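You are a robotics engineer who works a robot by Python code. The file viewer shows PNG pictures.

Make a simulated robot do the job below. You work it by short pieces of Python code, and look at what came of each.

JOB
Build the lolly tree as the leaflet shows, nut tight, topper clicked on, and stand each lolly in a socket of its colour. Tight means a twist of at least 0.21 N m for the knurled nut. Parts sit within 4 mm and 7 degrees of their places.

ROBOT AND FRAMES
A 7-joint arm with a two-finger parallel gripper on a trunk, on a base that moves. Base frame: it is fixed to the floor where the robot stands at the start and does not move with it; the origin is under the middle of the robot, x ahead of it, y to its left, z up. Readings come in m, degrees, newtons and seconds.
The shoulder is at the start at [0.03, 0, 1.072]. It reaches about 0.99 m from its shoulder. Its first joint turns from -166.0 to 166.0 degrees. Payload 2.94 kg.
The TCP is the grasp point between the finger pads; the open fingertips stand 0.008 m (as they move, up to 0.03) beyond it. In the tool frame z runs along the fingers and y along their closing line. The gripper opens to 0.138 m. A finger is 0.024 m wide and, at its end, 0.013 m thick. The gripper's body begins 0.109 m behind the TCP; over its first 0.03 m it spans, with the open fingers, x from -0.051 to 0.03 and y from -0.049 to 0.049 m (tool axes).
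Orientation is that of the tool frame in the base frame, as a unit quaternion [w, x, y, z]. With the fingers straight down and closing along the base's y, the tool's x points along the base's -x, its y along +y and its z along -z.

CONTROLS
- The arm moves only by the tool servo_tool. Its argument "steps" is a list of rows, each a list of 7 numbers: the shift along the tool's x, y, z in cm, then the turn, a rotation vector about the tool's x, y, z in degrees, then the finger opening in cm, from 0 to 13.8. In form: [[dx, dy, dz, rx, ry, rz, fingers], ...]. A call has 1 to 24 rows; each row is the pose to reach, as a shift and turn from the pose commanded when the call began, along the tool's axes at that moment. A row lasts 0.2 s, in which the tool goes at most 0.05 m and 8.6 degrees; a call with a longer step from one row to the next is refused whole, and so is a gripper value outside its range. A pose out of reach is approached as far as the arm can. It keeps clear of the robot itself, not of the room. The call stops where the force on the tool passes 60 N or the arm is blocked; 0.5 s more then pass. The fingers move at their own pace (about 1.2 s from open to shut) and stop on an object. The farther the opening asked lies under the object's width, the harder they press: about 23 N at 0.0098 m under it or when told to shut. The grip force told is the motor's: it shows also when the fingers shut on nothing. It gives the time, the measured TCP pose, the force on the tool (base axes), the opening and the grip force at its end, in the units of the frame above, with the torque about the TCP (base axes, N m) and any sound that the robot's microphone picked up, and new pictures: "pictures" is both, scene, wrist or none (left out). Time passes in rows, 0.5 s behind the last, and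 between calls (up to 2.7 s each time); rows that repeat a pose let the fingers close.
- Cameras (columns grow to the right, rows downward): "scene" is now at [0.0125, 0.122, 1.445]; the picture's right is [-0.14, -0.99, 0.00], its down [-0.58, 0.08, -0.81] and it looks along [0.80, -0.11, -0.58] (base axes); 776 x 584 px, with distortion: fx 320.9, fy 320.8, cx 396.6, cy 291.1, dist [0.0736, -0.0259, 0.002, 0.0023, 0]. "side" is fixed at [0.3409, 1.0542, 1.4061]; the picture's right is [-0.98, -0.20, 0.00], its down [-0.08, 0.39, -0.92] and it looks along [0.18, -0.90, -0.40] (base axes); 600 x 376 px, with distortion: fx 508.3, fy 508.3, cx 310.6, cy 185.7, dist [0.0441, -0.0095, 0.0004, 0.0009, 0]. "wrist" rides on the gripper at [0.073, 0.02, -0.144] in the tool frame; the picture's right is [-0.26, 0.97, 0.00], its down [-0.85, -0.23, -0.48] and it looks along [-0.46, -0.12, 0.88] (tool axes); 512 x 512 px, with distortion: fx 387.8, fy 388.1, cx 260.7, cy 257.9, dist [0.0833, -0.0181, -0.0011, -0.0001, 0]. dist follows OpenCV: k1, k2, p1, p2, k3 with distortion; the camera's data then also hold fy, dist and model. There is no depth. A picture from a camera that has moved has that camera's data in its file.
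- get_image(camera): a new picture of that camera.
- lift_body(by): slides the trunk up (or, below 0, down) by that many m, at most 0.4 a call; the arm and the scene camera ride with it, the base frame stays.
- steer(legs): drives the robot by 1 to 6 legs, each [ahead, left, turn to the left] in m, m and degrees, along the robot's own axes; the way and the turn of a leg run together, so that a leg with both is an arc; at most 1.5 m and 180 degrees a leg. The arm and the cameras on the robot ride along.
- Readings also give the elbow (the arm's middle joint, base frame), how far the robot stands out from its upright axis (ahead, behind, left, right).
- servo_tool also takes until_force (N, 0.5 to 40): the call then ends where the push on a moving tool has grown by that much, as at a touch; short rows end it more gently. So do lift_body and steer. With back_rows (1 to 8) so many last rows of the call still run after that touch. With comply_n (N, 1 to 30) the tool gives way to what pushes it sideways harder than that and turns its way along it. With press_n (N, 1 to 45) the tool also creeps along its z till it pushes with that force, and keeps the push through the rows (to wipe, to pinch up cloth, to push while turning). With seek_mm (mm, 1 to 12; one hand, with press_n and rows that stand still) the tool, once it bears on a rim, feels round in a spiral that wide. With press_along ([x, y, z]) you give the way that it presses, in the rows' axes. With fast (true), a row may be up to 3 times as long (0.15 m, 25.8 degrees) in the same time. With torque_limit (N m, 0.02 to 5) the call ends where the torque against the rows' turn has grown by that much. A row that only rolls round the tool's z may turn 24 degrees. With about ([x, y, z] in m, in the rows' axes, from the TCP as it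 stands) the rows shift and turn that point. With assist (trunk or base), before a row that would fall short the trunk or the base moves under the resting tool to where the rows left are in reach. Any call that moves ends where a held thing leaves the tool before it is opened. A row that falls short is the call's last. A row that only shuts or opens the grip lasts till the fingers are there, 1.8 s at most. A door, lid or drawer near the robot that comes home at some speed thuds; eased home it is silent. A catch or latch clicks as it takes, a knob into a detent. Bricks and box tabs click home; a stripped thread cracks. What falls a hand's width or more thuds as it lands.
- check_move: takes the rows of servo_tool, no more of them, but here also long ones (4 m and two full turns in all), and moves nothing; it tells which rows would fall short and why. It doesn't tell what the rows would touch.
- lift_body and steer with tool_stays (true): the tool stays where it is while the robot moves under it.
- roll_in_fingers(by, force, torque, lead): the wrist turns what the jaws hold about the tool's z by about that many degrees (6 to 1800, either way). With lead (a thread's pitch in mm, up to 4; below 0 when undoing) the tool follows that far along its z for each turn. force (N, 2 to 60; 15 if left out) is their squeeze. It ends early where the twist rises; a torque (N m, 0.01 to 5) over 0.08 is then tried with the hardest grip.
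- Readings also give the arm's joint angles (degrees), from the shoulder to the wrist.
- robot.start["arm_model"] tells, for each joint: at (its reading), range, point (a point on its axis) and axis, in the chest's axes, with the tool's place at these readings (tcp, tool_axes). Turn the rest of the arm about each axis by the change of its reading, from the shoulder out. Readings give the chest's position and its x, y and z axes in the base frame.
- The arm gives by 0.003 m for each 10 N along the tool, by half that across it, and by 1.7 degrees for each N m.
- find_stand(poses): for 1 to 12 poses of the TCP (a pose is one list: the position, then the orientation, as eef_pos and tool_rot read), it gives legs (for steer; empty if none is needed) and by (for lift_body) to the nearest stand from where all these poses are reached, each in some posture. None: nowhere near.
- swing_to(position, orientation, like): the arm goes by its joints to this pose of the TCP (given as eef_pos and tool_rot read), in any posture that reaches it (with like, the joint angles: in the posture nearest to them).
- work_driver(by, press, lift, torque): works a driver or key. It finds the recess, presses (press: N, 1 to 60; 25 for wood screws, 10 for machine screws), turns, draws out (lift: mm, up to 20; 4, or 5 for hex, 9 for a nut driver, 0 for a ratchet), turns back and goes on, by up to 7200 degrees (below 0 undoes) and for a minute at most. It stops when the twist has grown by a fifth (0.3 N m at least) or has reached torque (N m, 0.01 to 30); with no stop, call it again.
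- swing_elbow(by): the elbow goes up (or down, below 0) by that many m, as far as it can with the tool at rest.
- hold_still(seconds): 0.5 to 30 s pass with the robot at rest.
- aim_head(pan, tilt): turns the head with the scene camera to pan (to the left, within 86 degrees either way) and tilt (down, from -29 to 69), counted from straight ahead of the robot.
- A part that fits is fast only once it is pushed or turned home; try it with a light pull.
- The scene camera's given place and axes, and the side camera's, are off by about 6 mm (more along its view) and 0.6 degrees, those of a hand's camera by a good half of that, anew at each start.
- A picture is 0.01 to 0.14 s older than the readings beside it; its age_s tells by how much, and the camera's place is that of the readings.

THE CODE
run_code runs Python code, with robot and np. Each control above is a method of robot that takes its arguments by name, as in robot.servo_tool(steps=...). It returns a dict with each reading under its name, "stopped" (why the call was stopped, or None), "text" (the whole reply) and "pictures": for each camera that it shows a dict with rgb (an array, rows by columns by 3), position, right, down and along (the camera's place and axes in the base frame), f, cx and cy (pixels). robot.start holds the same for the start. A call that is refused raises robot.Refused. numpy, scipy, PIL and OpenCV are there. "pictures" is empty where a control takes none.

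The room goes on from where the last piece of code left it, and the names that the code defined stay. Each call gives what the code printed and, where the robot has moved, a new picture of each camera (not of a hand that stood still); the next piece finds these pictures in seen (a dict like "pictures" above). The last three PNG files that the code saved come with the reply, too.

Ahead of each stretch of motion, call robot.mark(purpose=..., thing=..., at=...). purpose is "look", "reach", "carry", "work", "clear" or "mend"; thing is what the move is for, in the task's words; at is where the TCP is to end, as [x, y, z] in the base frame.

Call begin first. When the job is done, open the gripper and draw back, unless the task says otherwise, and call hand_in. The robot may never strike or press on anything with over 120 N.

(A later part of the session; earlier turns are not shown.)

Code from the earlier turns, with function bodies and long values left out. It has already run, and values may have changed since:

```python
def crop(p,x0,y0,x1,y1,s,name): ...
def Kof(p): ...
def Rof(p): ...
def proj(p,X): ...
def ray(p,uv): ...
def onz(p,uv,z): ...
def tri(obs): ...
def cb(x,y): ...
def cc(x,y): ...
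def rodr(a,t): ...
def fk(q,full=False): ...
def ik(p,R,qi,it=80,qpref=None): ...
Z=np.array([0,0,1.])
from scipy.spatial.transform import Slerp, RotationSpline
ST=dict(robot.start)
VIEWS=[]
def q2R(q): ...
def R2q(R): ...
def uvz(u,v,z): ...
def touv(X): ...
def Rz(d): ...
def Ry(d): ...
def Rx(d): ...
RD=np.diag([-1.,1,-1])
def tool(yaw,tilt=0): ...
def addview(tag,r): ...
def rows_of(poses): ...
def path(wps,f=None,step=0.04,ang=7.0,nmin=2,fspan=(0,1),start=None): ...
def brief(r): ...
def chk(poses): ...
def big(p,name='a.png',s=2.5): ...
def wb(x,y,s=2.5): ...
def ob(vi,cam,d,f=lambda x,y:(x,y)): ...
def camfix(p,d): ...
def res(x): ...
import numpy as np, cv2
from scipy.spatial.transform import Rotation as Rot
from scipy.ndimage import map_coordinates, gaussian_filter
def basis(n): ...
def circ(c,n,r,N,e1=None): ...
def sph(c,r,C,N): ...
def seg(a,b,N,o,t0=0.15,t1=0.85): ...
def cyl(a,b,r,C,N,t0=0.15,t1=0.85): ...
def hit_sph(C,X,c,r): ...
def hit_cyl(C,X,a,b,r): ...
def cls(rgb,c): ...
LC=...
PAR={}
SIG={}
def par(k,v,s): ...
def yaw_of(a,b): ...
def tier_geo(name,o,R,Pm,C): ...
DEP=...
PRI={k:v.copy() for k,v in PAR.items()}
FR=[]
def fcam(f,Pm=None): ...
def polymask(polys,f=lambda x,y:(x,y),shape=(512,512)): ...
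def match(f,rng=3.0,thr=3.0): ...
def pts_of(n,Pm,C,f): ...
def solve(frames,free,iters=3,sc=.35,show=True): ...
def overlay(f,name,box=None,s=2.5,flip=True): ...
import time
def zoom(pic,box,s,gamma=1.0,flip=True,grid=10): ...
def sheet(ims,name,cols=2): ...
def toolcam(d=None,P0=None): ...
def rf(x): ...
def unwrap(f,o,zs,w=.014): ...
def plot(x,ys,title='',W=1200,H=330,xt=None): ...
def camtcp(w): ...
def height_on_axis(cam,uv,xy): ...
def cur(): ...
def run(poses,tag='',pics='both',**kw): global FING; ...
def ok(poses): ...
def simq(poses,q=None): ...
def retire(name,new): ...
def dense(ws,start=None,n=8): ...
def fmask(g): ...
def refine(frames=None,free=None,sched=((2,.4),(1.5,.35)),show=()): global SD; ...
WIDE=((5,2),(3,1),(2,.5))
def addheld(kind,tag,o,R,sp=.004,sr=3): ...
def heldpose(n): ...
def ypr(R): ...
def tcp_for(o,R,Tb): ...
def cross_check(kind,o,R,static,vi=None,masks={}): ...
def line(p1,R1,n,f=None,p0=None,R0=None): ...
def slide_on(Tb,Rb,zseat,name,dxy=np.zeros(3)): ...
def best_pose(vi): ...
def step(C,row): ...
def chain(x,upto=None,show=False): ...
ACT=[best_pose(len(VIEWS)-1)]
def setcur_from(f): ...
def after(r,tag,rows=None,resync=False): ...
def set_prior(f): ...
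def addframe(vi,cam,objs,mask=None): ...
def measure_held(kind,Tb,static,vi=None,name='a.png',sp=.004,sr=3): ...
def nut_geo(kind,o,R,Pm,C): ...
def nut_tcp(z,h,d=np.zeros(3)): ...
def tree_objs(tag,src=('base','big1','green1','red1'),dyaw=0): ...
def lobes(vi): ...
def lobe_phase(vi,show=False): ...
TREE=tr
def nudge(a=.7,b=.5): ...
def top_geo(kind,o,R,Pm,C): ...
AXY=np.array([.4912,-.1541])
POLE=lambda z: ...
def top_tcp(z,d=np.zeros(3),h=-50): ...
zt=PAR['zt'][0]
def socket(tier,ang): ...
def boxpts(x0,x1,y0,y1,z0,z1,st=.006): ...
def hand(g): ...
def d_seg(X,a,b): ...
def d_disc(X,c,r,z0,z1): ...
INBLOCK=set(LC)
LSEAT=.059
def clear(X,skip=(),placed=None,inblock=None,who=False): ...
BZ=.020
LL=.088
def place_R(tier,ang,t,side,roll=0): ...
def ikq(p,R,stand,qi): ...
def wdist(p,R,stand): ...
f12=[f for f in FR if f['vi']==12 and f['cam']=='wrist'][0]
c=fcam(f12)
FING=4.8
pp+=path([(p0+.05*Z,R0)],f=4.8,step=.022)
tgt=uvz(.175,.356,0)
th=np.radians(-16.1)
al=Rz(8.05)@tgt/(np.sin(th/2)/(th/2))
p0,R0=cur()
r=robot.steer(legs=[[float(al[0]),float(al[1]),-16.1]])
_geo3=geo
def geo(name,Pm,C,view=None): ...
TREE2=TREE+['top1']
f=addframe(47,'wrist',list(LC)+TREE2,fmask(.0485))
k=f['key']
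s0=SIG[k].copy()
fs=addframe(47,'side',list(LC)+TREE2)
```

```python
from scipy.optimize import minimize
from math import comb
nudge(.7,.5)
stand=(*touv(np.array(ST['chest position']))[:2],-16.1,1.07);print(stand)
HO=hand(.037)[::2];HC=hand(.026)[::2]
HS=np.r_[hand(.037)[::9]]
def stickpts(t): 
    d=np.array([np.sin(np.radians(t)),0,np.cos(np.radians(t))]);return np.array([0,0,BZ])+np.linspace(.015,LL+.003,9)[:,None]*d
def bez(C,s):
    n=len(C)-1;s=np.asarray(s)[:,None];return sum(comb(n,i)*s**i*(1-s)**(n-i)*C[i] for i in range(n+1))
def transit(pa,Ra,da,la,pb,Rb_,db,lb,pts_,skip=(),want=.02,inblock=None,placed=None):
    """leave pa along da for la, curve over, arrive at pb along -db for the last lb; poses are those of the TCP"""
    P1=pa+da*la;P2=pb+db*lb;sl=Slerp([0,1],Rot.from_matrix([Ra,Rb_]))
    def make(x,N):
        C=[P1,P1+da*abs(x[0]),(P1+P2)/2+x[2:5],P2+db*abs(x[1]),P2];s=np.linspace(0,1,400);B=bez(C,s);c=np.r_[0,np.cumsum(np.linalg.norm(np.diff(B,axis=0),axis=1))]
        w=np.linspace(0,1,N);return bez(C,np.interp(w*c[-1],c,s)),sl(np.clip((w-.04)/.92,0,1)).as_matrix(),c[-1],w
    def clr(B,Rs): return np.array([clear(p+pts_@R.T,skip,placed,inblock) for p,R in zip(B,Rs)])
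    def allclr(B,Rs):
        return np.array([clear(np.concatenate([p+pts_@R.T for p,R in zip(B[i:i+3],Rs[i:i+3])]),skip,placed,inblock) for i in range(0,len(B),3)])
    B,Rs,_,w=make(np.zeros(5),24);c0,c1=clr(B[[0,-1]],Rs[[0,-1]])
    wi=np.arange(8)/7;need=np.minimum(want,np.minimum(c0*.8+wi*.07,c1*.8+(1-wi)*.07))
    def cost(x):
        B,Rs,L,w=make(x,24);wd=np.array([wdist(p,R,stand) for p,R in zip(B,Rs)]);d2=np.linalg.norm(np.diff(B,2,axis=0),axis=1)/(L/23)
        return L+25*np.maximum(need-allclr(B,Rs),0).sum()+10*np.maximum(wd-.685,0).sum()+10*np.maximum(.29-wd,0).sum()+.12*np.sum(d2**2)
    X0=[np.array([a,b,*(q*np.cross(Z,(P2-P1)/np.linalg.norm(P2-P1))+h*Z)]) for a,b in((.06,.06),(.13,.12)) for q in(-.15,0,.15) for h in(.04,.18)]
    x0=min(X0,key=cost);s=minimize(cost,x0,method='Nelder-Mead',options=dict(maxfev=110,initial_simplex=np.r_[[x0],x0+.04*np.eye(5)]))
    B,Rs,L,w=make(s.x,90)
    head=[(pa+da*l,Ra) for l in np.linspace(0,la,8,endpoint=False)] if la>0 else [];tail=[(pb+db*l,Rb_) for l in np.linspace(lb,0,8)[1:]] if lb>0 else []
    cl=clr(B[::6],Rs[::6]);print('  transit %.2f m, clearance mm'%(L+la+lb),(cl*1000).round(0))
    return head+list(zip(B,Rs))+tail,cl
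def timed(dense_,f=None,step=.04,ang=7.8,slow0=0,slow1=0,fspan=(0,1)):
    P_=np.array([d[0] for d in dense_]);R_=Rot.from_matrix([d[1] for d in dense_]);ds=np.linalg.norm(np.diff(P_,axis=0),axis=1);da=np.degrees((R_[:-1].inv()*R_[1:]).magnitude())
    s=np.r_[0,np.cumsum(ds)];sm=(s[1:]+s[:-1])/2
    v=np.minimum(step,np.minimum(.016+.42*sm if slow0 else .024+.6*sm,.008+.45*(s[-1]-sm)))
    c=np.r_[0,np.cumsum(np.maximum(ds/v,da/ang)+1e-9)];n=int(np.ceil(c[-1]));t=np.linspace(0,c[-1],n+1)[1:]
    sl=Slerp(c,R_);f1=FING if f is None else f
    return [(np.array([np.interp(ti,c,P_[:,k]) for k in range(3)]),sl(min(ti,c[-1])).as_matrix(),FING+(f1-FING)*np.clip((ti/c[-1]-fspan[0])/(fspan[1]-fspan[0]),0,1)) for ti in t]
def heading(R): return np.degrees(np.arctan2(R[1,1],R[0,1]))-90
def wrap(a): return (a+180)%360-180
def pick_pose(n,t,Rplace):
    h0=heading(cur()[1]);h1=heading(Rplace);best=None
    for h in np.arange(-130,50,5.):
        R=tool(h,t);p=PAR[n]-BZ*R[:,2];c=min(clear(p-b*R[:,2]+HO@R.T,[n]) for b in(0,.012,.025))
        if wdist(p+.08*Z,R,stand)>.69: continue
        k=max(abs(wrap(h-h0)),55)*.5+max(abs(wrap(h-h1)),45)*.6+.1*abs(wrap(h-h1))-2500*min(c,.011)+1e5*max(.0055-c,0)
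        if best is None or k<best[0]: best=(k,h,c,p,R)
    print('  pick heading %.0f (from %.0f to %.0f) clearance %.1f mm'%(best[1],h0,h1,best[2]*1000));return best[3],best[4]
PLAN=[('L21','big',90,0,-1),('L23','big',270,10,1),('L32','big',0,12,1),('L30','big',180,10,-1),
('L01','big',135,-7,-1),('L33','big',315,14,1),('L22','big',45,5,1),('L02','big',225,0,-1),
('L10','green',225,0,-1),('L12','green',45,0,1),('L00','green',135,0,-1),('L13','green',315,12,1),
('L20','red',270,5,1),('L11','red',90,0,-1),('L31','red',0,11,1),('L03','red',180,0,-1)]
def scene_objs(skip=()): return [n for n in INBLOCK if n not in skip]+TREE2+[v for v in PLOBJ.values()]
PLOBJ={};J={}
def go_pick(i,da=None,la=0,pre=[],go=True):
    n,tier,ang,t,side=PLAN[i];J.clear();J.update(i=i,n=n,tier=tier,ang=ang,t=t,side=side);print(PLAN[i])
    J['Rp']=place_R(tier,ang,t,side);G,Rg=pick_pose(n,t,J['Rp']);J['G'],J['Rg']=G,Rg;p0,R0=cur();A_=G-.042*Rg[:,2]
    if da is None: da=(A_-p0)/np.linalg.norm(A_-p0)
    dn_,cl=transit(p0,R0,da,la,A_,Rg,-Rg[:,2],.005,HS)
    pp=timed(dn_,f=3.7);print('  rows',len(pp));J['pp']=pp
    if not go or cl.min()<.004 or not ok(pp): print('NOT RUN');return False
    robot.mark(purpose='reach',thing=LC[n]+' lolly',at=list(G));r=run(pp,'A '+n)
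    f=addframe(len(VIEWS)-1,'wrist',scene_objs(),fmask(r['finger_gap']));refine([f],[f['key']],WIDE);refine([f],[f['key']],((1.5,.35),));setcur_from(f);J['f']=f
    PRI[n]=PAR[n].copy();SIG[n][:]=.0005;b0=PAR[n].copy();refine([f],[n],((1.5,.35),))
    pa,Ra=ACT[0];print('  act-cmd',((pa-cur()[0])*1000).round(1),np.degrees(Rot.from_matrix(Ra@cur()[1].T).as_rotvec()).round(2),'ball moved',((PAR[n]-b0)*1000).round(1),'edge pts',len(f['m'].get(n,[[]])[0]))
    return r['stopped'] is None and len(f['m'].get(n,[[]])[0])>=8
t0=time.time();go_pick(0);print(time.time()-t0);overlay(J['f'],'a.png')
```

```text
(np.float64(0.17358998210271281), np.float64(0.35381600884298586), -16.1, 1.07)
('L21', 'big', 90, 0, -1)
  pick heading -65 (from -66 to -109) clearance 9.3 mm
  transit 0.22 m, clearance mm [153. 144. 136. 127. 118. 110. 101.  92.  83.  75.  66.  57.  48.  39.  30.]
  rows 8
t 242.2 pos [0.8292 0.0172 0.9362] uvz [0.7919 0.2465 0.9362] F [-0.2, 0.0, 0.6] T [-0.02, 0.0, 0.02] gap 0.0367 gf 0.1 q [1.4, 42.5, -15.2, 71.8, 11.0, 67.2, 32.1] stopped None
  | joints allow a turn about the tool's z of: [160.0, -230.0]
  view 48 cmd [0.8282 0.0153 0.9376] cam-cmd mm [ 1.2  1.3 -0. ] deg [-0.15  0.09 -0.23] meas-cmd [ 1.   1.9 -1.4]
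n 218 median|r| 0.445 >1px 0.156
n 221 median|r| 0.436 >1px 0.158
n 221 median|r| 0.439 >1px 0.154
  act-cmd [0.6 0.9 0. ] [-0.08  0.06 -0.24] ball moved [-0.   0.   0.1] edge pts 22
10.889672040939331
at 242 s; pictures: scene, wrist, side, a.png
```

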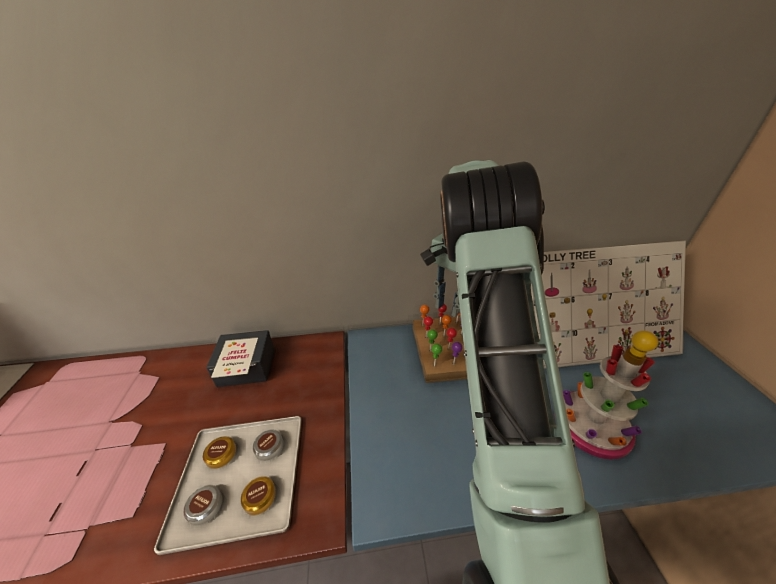

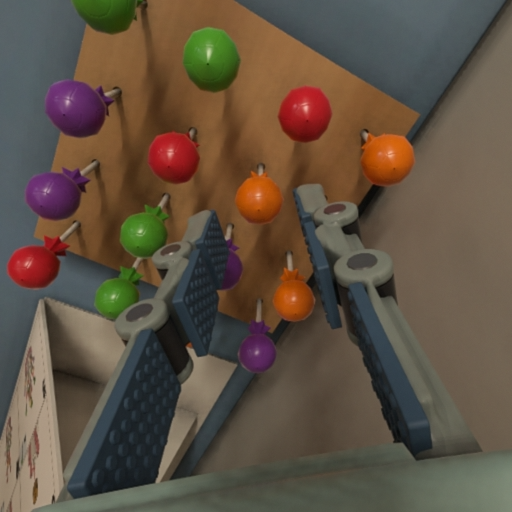

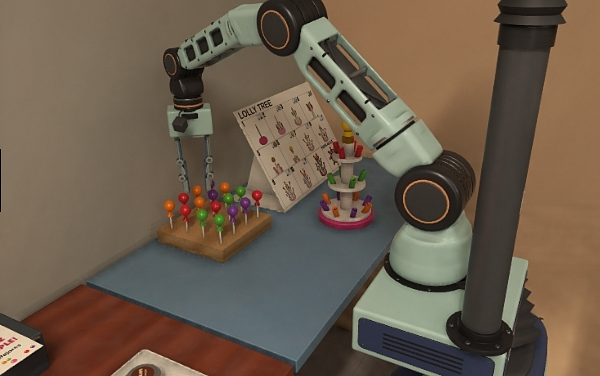

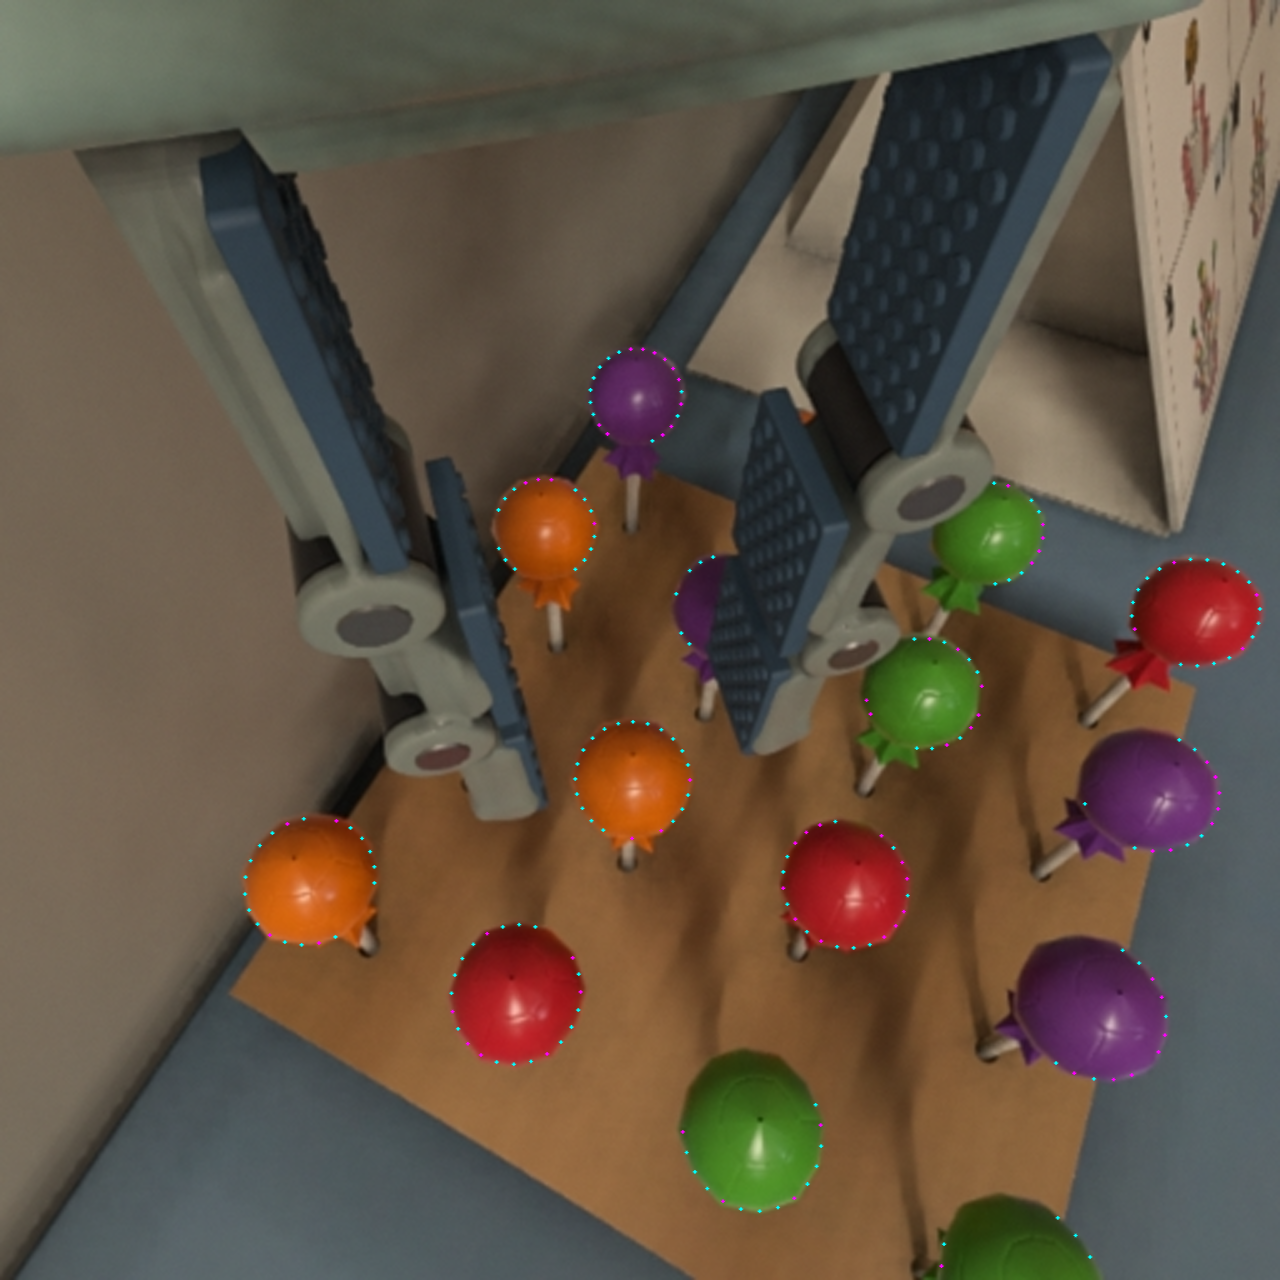

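```python
def grip():
    n=J['n'];nudge(.35,.35);Rg=J['Rg'];e=ACT[0][0]-cur()[0];G=PAR[n]-BZ*Rg[:,2]-.8*e
    p0,R0=cur();pp=[(p0+(G-p0)*a,Rg,3.6) for a in(.35,.7,.92,1)]+[(G,Rg,3.6),(G,Rg,1.3)]
    if not ok(pp): return False
    r=run(pp,'grip '+n)
    return r['stopped'] is None and .021<r['finger_gap']<.028
print(grip());big(VIEWS[-1]['pics']['wrist'])
```

```text
t 243.8 pos [0.8289 0.0152 0.8921] uvz [0.7922 0.2445 0.8921] F [-0.3, 0.3, 0.7] T [-0.02, 0.0, 0.02] gap 0.0273 gf 22.6 q [1.9, 45.3, -14.5, 74.1, 11.5, 62.1, 31.0] stopped None
  | mean force: [0.13, 0.26, 0.15] | joints allow a turn about the tool's z of: [160.0, -240.0]
  view 49 cmd [0.8279 0.0149 0.8957] cam-cmd mm [ 1.4 -0.6 -2.1] deg [-0.04  0.09  0.19] meas-cmd [ 1.   0.3 -3.6]
True
at 244 s; pictures: scene, wrist, side, a.png
```

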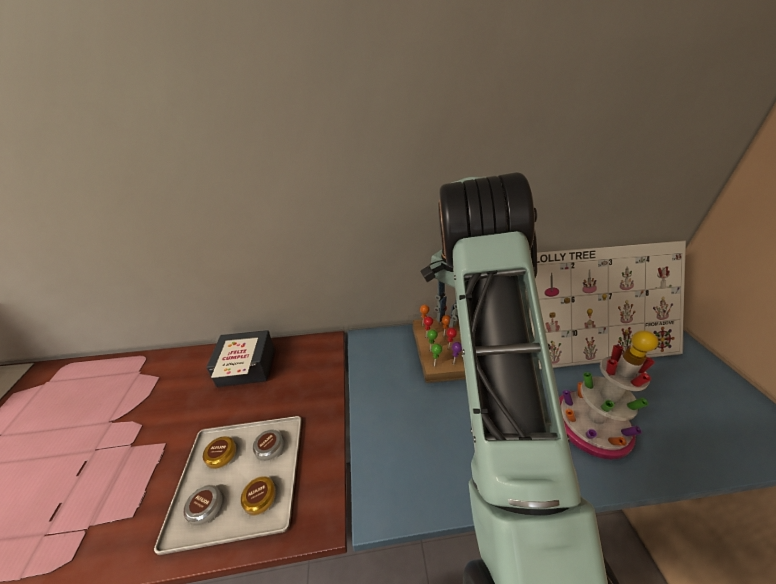

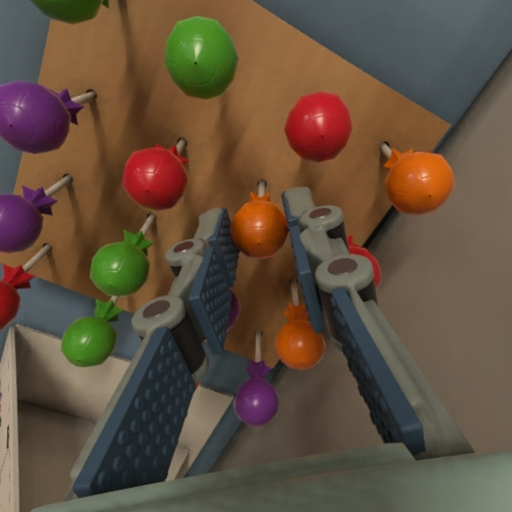

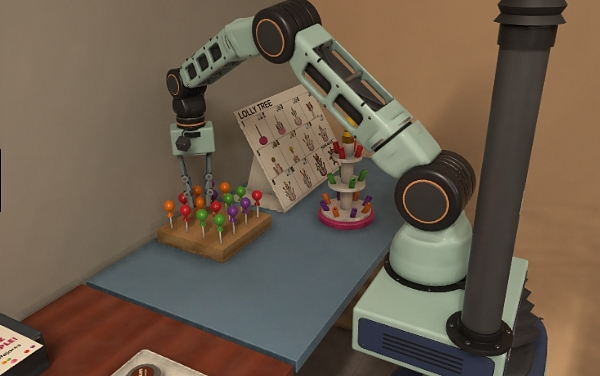

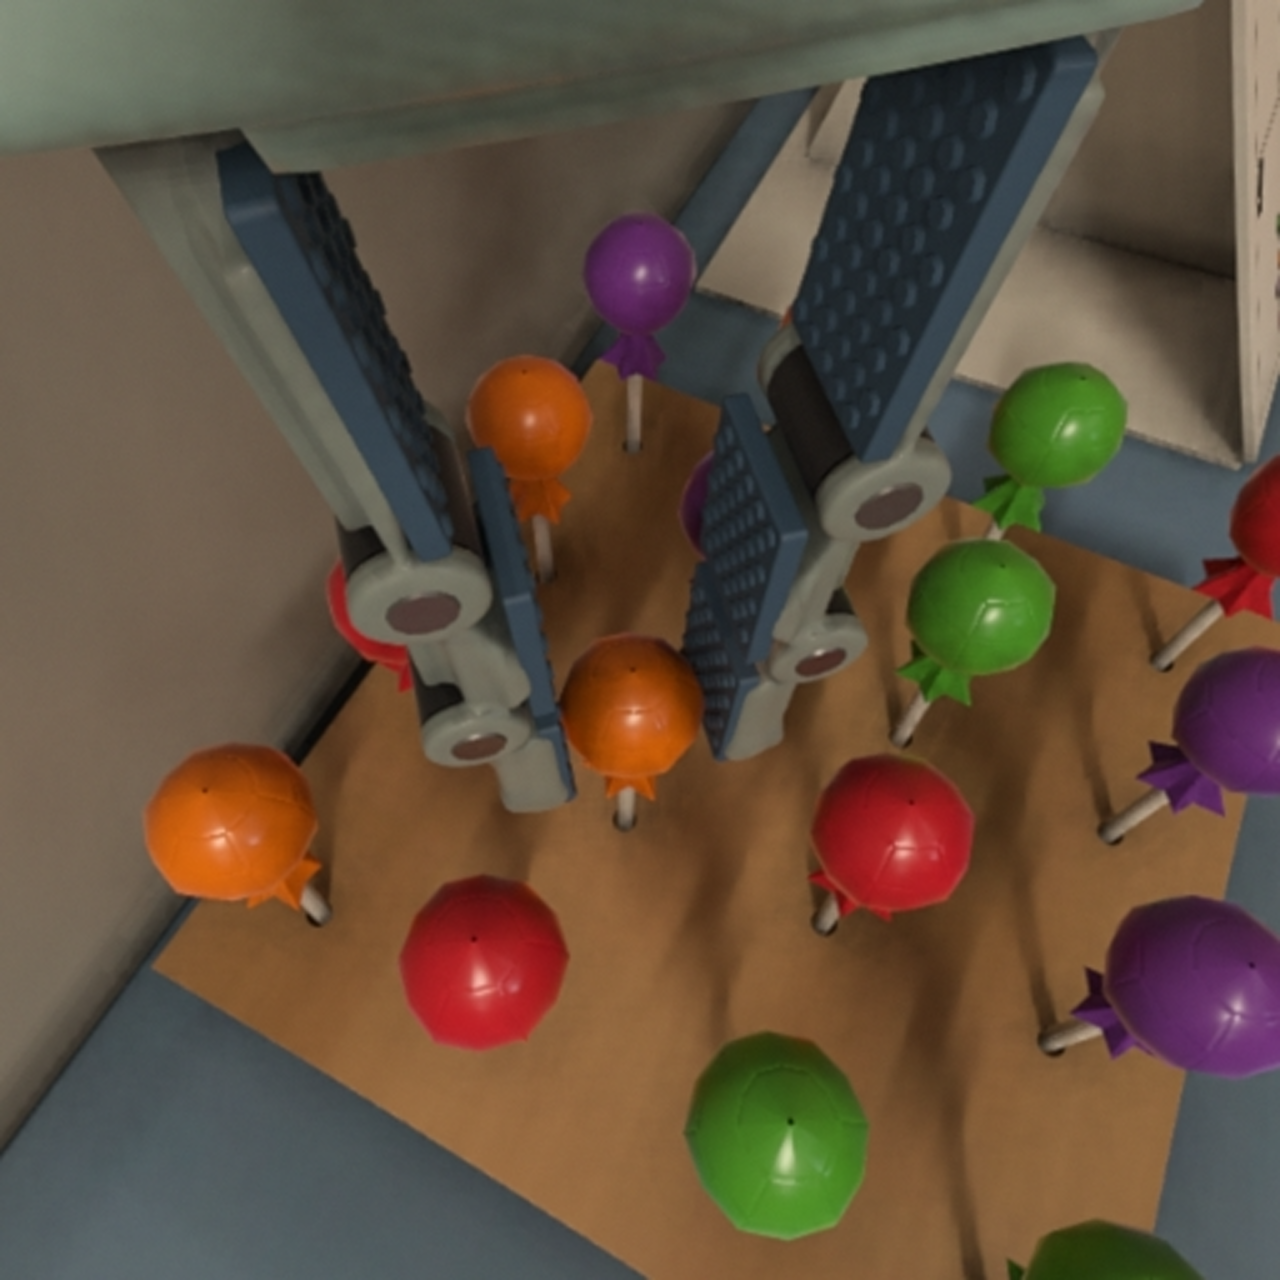

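```python
def carry(gap0=.010,go=True):
    n,tier,ang=J['n'],J['tier'],J['ang'];INBLOCK.discard(n);m,ax=socket(tier,ang);Rp=J['Rp'];p0,R0=cur()
    b=J.get('b',np.array([0,0,BZ]));pre=m+(LL+gap0)*ax-Rp@b;J['pre']=pre
    pts_=np.r_[hand(.027)[::9],stickpts(J['t'])]
    dn_,cl=transit(p0,R0,Z,.04,pre,Rp,ax,.008,pts_,skip=[(tier,ang)],want=.018)
    pp=timed(dn_,slow0=1);print('  rows',len(pp));J['pp']=pp
    if not go or cl.min()<.005 or len(pp)>24 or not ok(pp): print('NOT RUN');return False
    robot.mark(purpose='carry',thing=LC[n]+' lolly',at=list(m+LSEAT*ax-Rp@b));r=run(pp,'pre '+n)
    return r['stopped'] is None and .021<r['finger_gap']<.029
print(carry());big(VIEWS[-1]['pics']['wrist'])
sheet([zoom(VIEWS[-2]['pics']['wrist'],(220,140,300,270),7),zoom(VIEWS[-1]['pics']['wrist'],(220,140,300,270),7)],'b.png')
```

```text
transit 0.41 m, clearance mm [13. 28. 25. 19. 18. 23. 25. 30. 32. 46. 66. 89. 75. 56. 40.]
  rows 13
t 246.9 pos [ 0.5303 -0.0384  0.9366] uvz [0.5202 0.1102 0.9366] F [0.4, 0.9, -0.7] T [-0.01, 0.01, 0.03] gap 0.0273 gf 22.4 q [-19.0, 11.9, -41.8, 130.1, -32.5, 36.1, 96.8] stopped None
  | joints allow a turn about the tool's z of: [160.0, -280.0]
  view 50 cmd [ 0.5306 -0.0388  0.9391] cam-cmd mm [ 0.1  0.4 -1.4] deg [0.21 0.14 0.23] meas-cmd [-0.3  0.4 -2.5]
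True
at 247 s; pictures: scene, wrist, side, a.png, b.png
```

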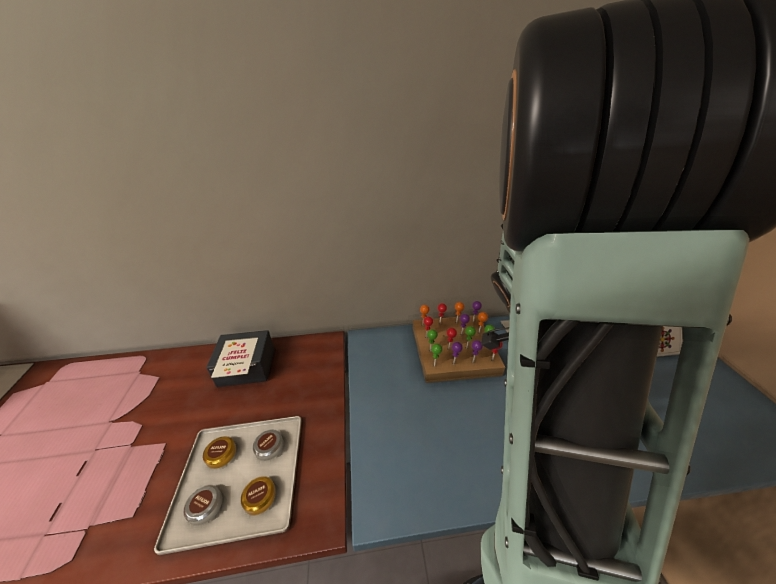

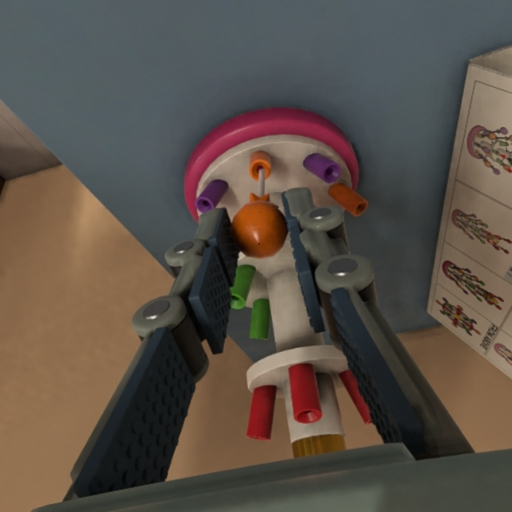

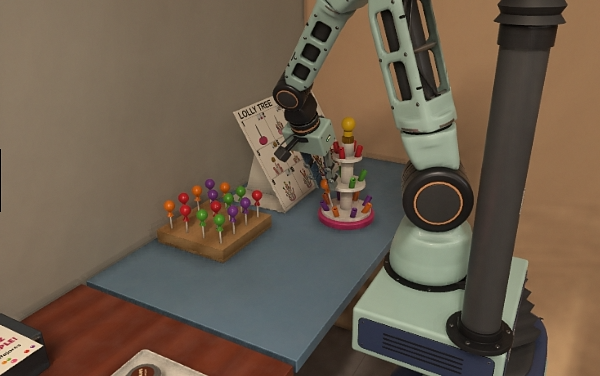

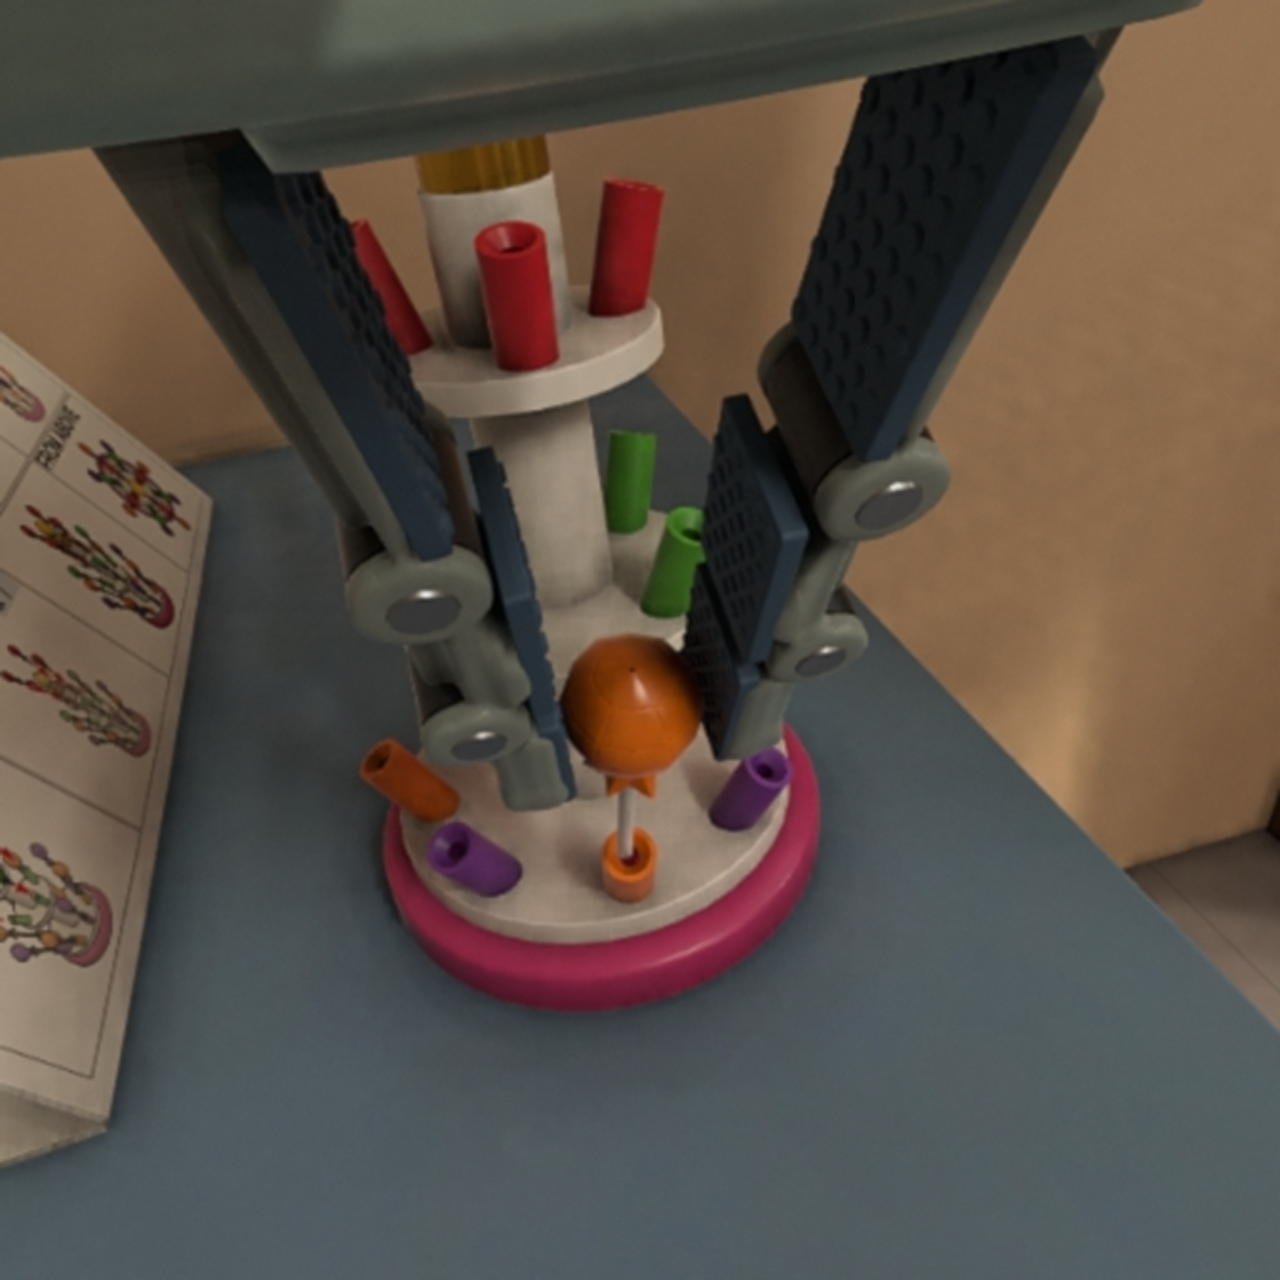

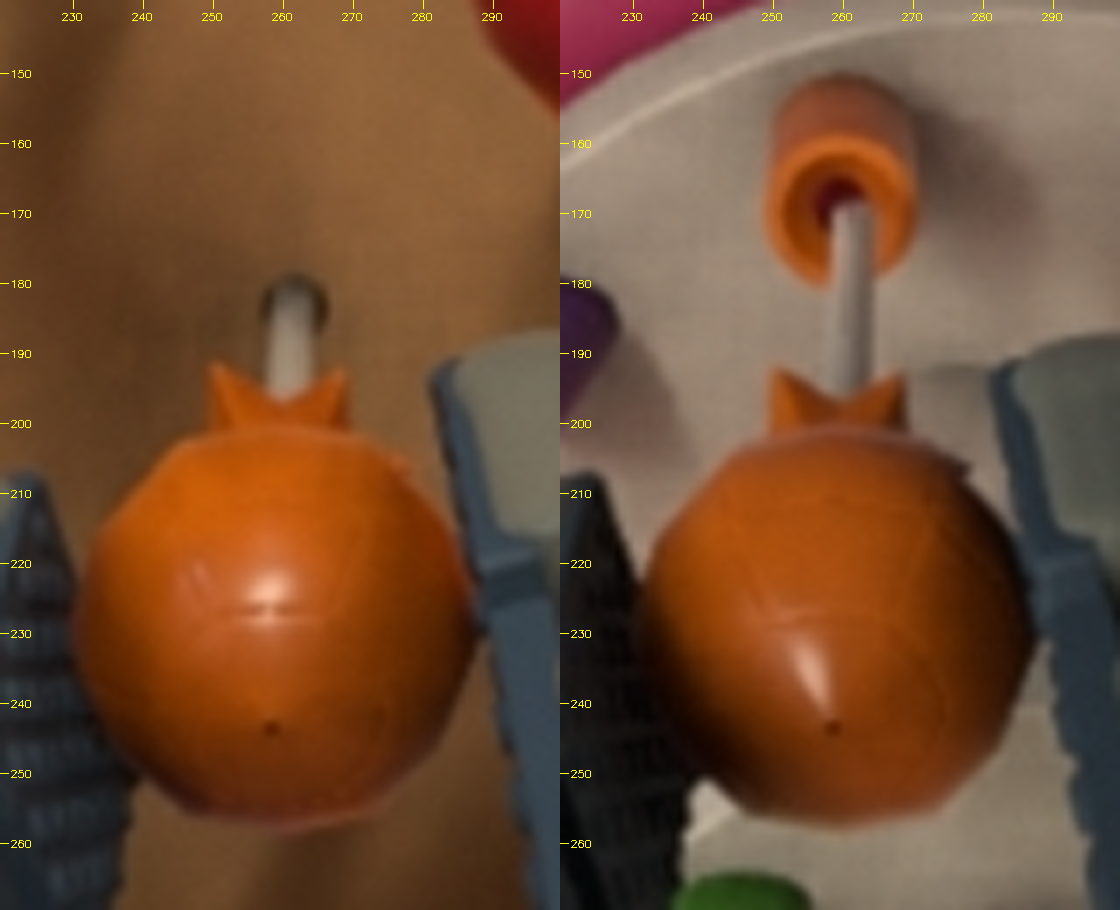

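```python
fg=addframe(49,'wrist',scene_objs(),fmask(.027));refine([fg],[fg['key']],WIDE+((1.5,.35),));pg,Rg_=best_pose(49)
print('act-cmd at grip',(pg-VIEWS[49]['cmd'][0])*1000,np.degrees(Rot.from_matrix(Rg_@VIEWS[49]['cmd'][1].T).as_rotvec()))
b=Rg_.T@(PAR['L21']-pg);print('old ball in tool',b*1000)
tc=toolcam();print(proj(tc,b),proj(tc,[b[0],0,b[2]]))
hole=onz(fcam(fg),(261.7,183.5),zt+.033);print('hole-ball',(hole-PAR['L21'])*1000,'hole in tool',Rg_.T@(hole-pg)*1000)
d=ray(tc,(258.9,228.7));bb=tc['position']+d*((b[2]-tc['position'][2])/d[2]);print('ball in tool',bb*1000)
sd=Rg_.T@(hole-pg)-bb;sd/=np.linalg.norm(sd);print('stick dir',sd)
for L in(.08,.085,.088,.09,.092,.095): print(L,proj(tc,bb+L*sd))
f=addframe(50,'wrist',scene_objs(),fmask(.027)|polymask([[(228,195),(290,195),(290,260),(228,260)],[(255,165),(268,165),(268,200),(255,200)]]));refine([f],[f['key']],WIDE+((1.5,.35),));setcur_from(f);pa,Ra=ACT[0]
print('act-cmd',((pa-cur()[0])*1000).round(1),np.degrees(Rot.from_matrix(Ra@cur()[1].T).as_rotvec()).round(2))
m,ax=socket('big',90);print('mouth in tool',Ra.T@(m-pa)*1000,Ra.T@ax,proj(fcam(f),m))
overlay(f,'a.png',(170,90,380,460),3.4)
sheet([zoom(VIEWS[50]['pics']['side'],(305,165,355,225),14)],'b.png',1)
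```

```text
n 153 median|r| 0.477 >1px 0.144
act-cmd at grip [ 0.53   -0.7306 -1.3247] [-0.0216  0.0979  0.1721]
old ball in tool [ 1.1488  0.3454 18.6555]
[[259.2737 229.0812]] [[258.543  229.2623]]
hole-ball [  0.6068   1.9407 -60.6566] hole in tool [ 2.6239  1.8235 79.3103]
ball in tool [ 1.3762  0.2313 18.6555]
stick dir [0.0206 0.0262 0.9994]
0.08 [[262.3442 173.0992]]
0.085 [[262.497 170.628]]
0.088 [[262.5861 169.185 ]]
0.09 [[262.6446 168.239 ]]
0.092 [[262.7023 167.3056]]
0.095 [[262.7874 165.9283]]
n 267 median|r| 0.207 >1px 0.071
act-cmd [ 0.2 -0.9 -0.4] [0.15 0.21 0.21]
mouth in tool [  0.3989  -0.203  117.2817] [ 0.0012 -0.0021 -1.    ] [[259.7317 169.7505]]
at 247 s; pictures: a.png, b.png
```

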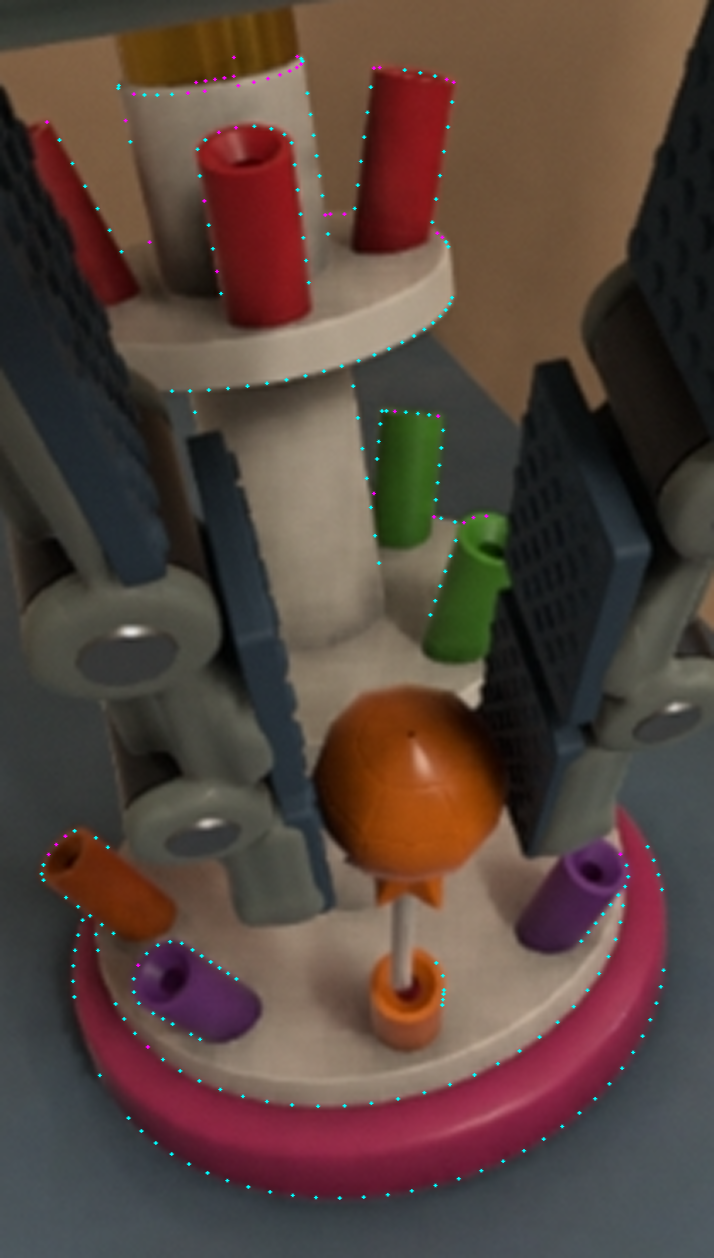

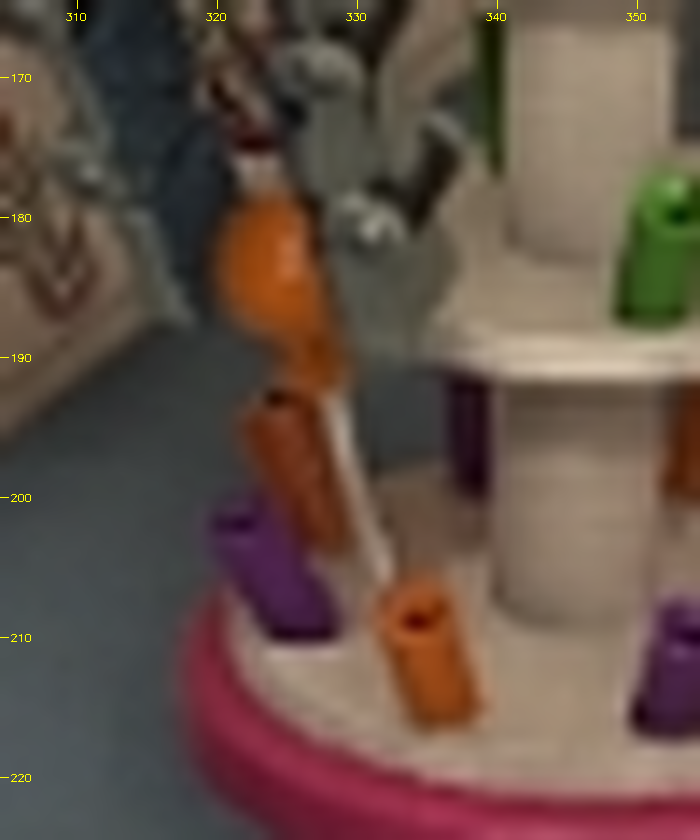

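```python
LL=.087
def find_lolly(vi,t,col,bz=None):
    im=gaussian_filter(VIEWS[vi]['pics']['wrist']['rgb'].astype(float),(.5,.5,0));tc=toolcam();C=tc['position'];bz=BZ if bz is None else bz
    S=lambda I,uv:map_coordinates(I,[uv[...,1],uv[...,0]],order=1,mode='nearest')
    # head: circle of its own colour
    c0=proj(tc,[0,0,bz])[0];rp=388*.0126/np.linalg.norm(C-[0,0,bz]);a=np.radians(np.r_[np.arange(25,160,6),np.arange(200,245,6),np.arange(300,340,6)]);e=np.c_[np.cos(a),np.sin(a)]
    g=np.stack(np.meshgrid(np.arange(-6,6.1,.25),np.arange(-8,8.1,.25)),-1).reshape(-1,1,2)+c0
    sc=sum(np.minimum(np.sqrt(sum((S(im[...,k],g+(rp+o-1)*e)-S(im[...,k],g+(rp+o+1)*e))**2 for k in range(3))),35).mean(1) for o in(-.5,.3));cb_=g[np.argmax(sc),0]
    d=ray(tc,cb_);b=C+d*((bz-C[2])/d[2]);b[1]*=.5
    d0=np.array([np.sin(np.radians(t)),0,np.cos(np.radians(t))]);t0=proj(tc,b+LL*d0)[0];mn=im.min(2);rs=388*.002/np.linalg.norm(b+LL*d0-C)
    g=np.stack(np.meshgrid(np.arange(-9,9.1,.2),np.arange(-9,9.1,.2)),-1).reshape(-1,2)+t0;u=g-cb_;u/=np.linalg.norm(u,axis=1,keepdims=True);w=np.c_[-u[:,1],u[:,0]]
    sc=0
    for s in(0,1.5,3,4.5,6):
        for q in(1,-1): sc=sc+np.clip(S(mn,g-s*u+q*(rs-1)*w)-S(mn,g-s*u+q*(rs+1)*w),-20,45)
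    for an in np.radians([-60,-40,-20,0,20,40,60]):
        e=np.cos(an)*.9*u+np.sin(an)*w;sc=sc+1.5*np.clip(S(mn,g+(rs-1)*e)-S(mn,g+(rs+1)*e),-20,45)
    ct=g[np.argmax(sc)];d=ray(tc,ct);q=(b-C)@d;tip=C+d*(q+np.sqrt(LL**2-(np.sum((b-C)**2)-q*q)))
    return b,tip,cb_,ct,sc.max()/20.5,rp,rs
def heldmask(cb_,ct,gap):
    m=np.zeros((512,512),np.uint8);cv2.circle(m,tuple(np.round(cb_).astype(int)),33,1,-1);cv2.line(m,tuple(np.round(cb_).astype(int)),tuple(np.round(ct).astype(int)),1,11);cv2.circle(m,tuple(np.round(cb_+(ct-cb_)/np.linalg.norm(ct-cb_)*30).astype(int)),14,1,-1)
    return fmask(gap)|(m>0)
def look_pre():
    vi=len(VIEWS)-1;b,tip,cb_,ct,q,rp,rs=find_lolly(vi,J['t'],LC[J['n']],J.get('bz'));m,ax=socket(J['tier'],J['ang'])
    f=addframe(vi,'wrist',scene_objs(),heldmask(cb_,ct,.027));refine([f],[f['key']],WIDE+((1.5,.35),));setcur_from(f);pa,Ra=ACT[0]
    T_=pa+Ra@tip-m;h=T_@ax;off=T_-h*ax;sd=Ra@(b-tip)/LL;an=np.degrees(np.arccos(sd@ax))
    print('  act-cmd',((pa-cur()[0])*1000).round(1),'ball',(b*1000).round(1),'tip',(tip*1000).round(1),'score %.0f; tip %.1f mm before mouth, %.1f mm off axis, %.1f deg'%(q,h*1000,np.linalg.norm(off)*1000,an))
    J.update(b=b,tip=tip,fp=f)
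    x0,y0=int(ct[0])-35,int(ct[1])-28;s=5;o=zoom(f['pic'],(x0,y0,x0+70,y0+125),s,.8,grid=0);P_=lambda uv:tuple(np.round(((np.array(uv)-[x0,y0]+.5)*s-.5)*16).astype(int))
    cv2.circle(o,P_(ct),int(rs*s*16),(0,255,255),1,cv2.LINE_AA,4);cv2.circle(o,P_(cb_),int(rp*s*16),(0,255,255),1,cv2.LINE_AA,4)
    for uv in proj(fcam(f),circ(m,ax,.0072,20)[0]): cv2.circle(o,P_(uv),16,(255,255,0),-1,cv2.LINE_AA,4)
    J['ims']=[o]
    return q>15 and np.linalg.norm(off)<.007 and an<6 and h>.003
DEPTH=.038
def insert():
    m,ax=socket(J['tier'],J['ang']);pa,Ra=ACT[0];p0,R0=cur();b,tip=J['b'],J['tip'];sd=Ra@(b-tip)/LL
    dR=Rot.from_rotvec(np.cross(sd,ax)).as_matrix();R1=dR@R0;e=(pa+Ra@tip)-(p0+R0@tip);h0=(pa+Ra@tip-m)@ax
    at=lambda h:m+h*ax-R1@tip-e
    h1=max(.002,min(.004,h0-.002));pp=line(at(h1),R1,2)+[(at(h),R1,FING) for h in np.arange(h1-.005,-DEPTH-.0049,-.005)]
    if not ok(pp): return False
    r=run(pp,'in '+J['n'],until_force=3.5);p,R=cur();dep=-(p+R@tip+e-m)@ax;J['depth']=dep
    print('  depth %.1f mm'%(dep*1000));J['ims'].append(zoom(r['pictures']['wrist'],(225,140,295,265),5,.8,grid=0))
    return r['stopped'] is not None and dep>.024
print(look_pre());FR.remove(f);sheet(J['ims'],'a.png')
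print(insert());sheet(J['ims'],'a.png')
```

```text
n 273 median|r| 0.201 >1px 0.066
  act-cmd [ 0.2 -0.9 -0.4] ball [ 0.4  0.  20. ] tip [  2.4   1.8 107. ] score 39; tip 10.3 mm before mouth, 2.8 mm off axis, 1.7 deg
True
t 249.4 pos [ 0.5261 -0.0544  0.9051] uvz [0.5206 0.0936 0.9051] F [0.7, 0.6, 0.0] T [0.03, -0.02, 0.01] gap 0.0273 gf 22.8 q [-16.2, 19.4, -41.6, 130.3, -32.4, 29.5, 97.8] stopped stopped in row 10: the force on the tool changed by as much as was asked; the commanded pose now lies on the row's line, as far along as the tool got
  | joints allow a turn about the tool's z of: [160.0, -290.0] | stopped in row 10: the force on the tool changed by as much as was asked; the commanded pose now lies on the row's line, as far along as the tool got
  view 51 cmd [ 0.5251 -0.0546  0.9066] cam-cmd mm [ 0.8 -0.8 -0.8] deg [-0.06  0.26  0.15] meas-cmd [ 1.   0.2 -1.5]
  depth 26.3 mm
True
at 249 s; pictures: scene, wrist, side, a.png
```

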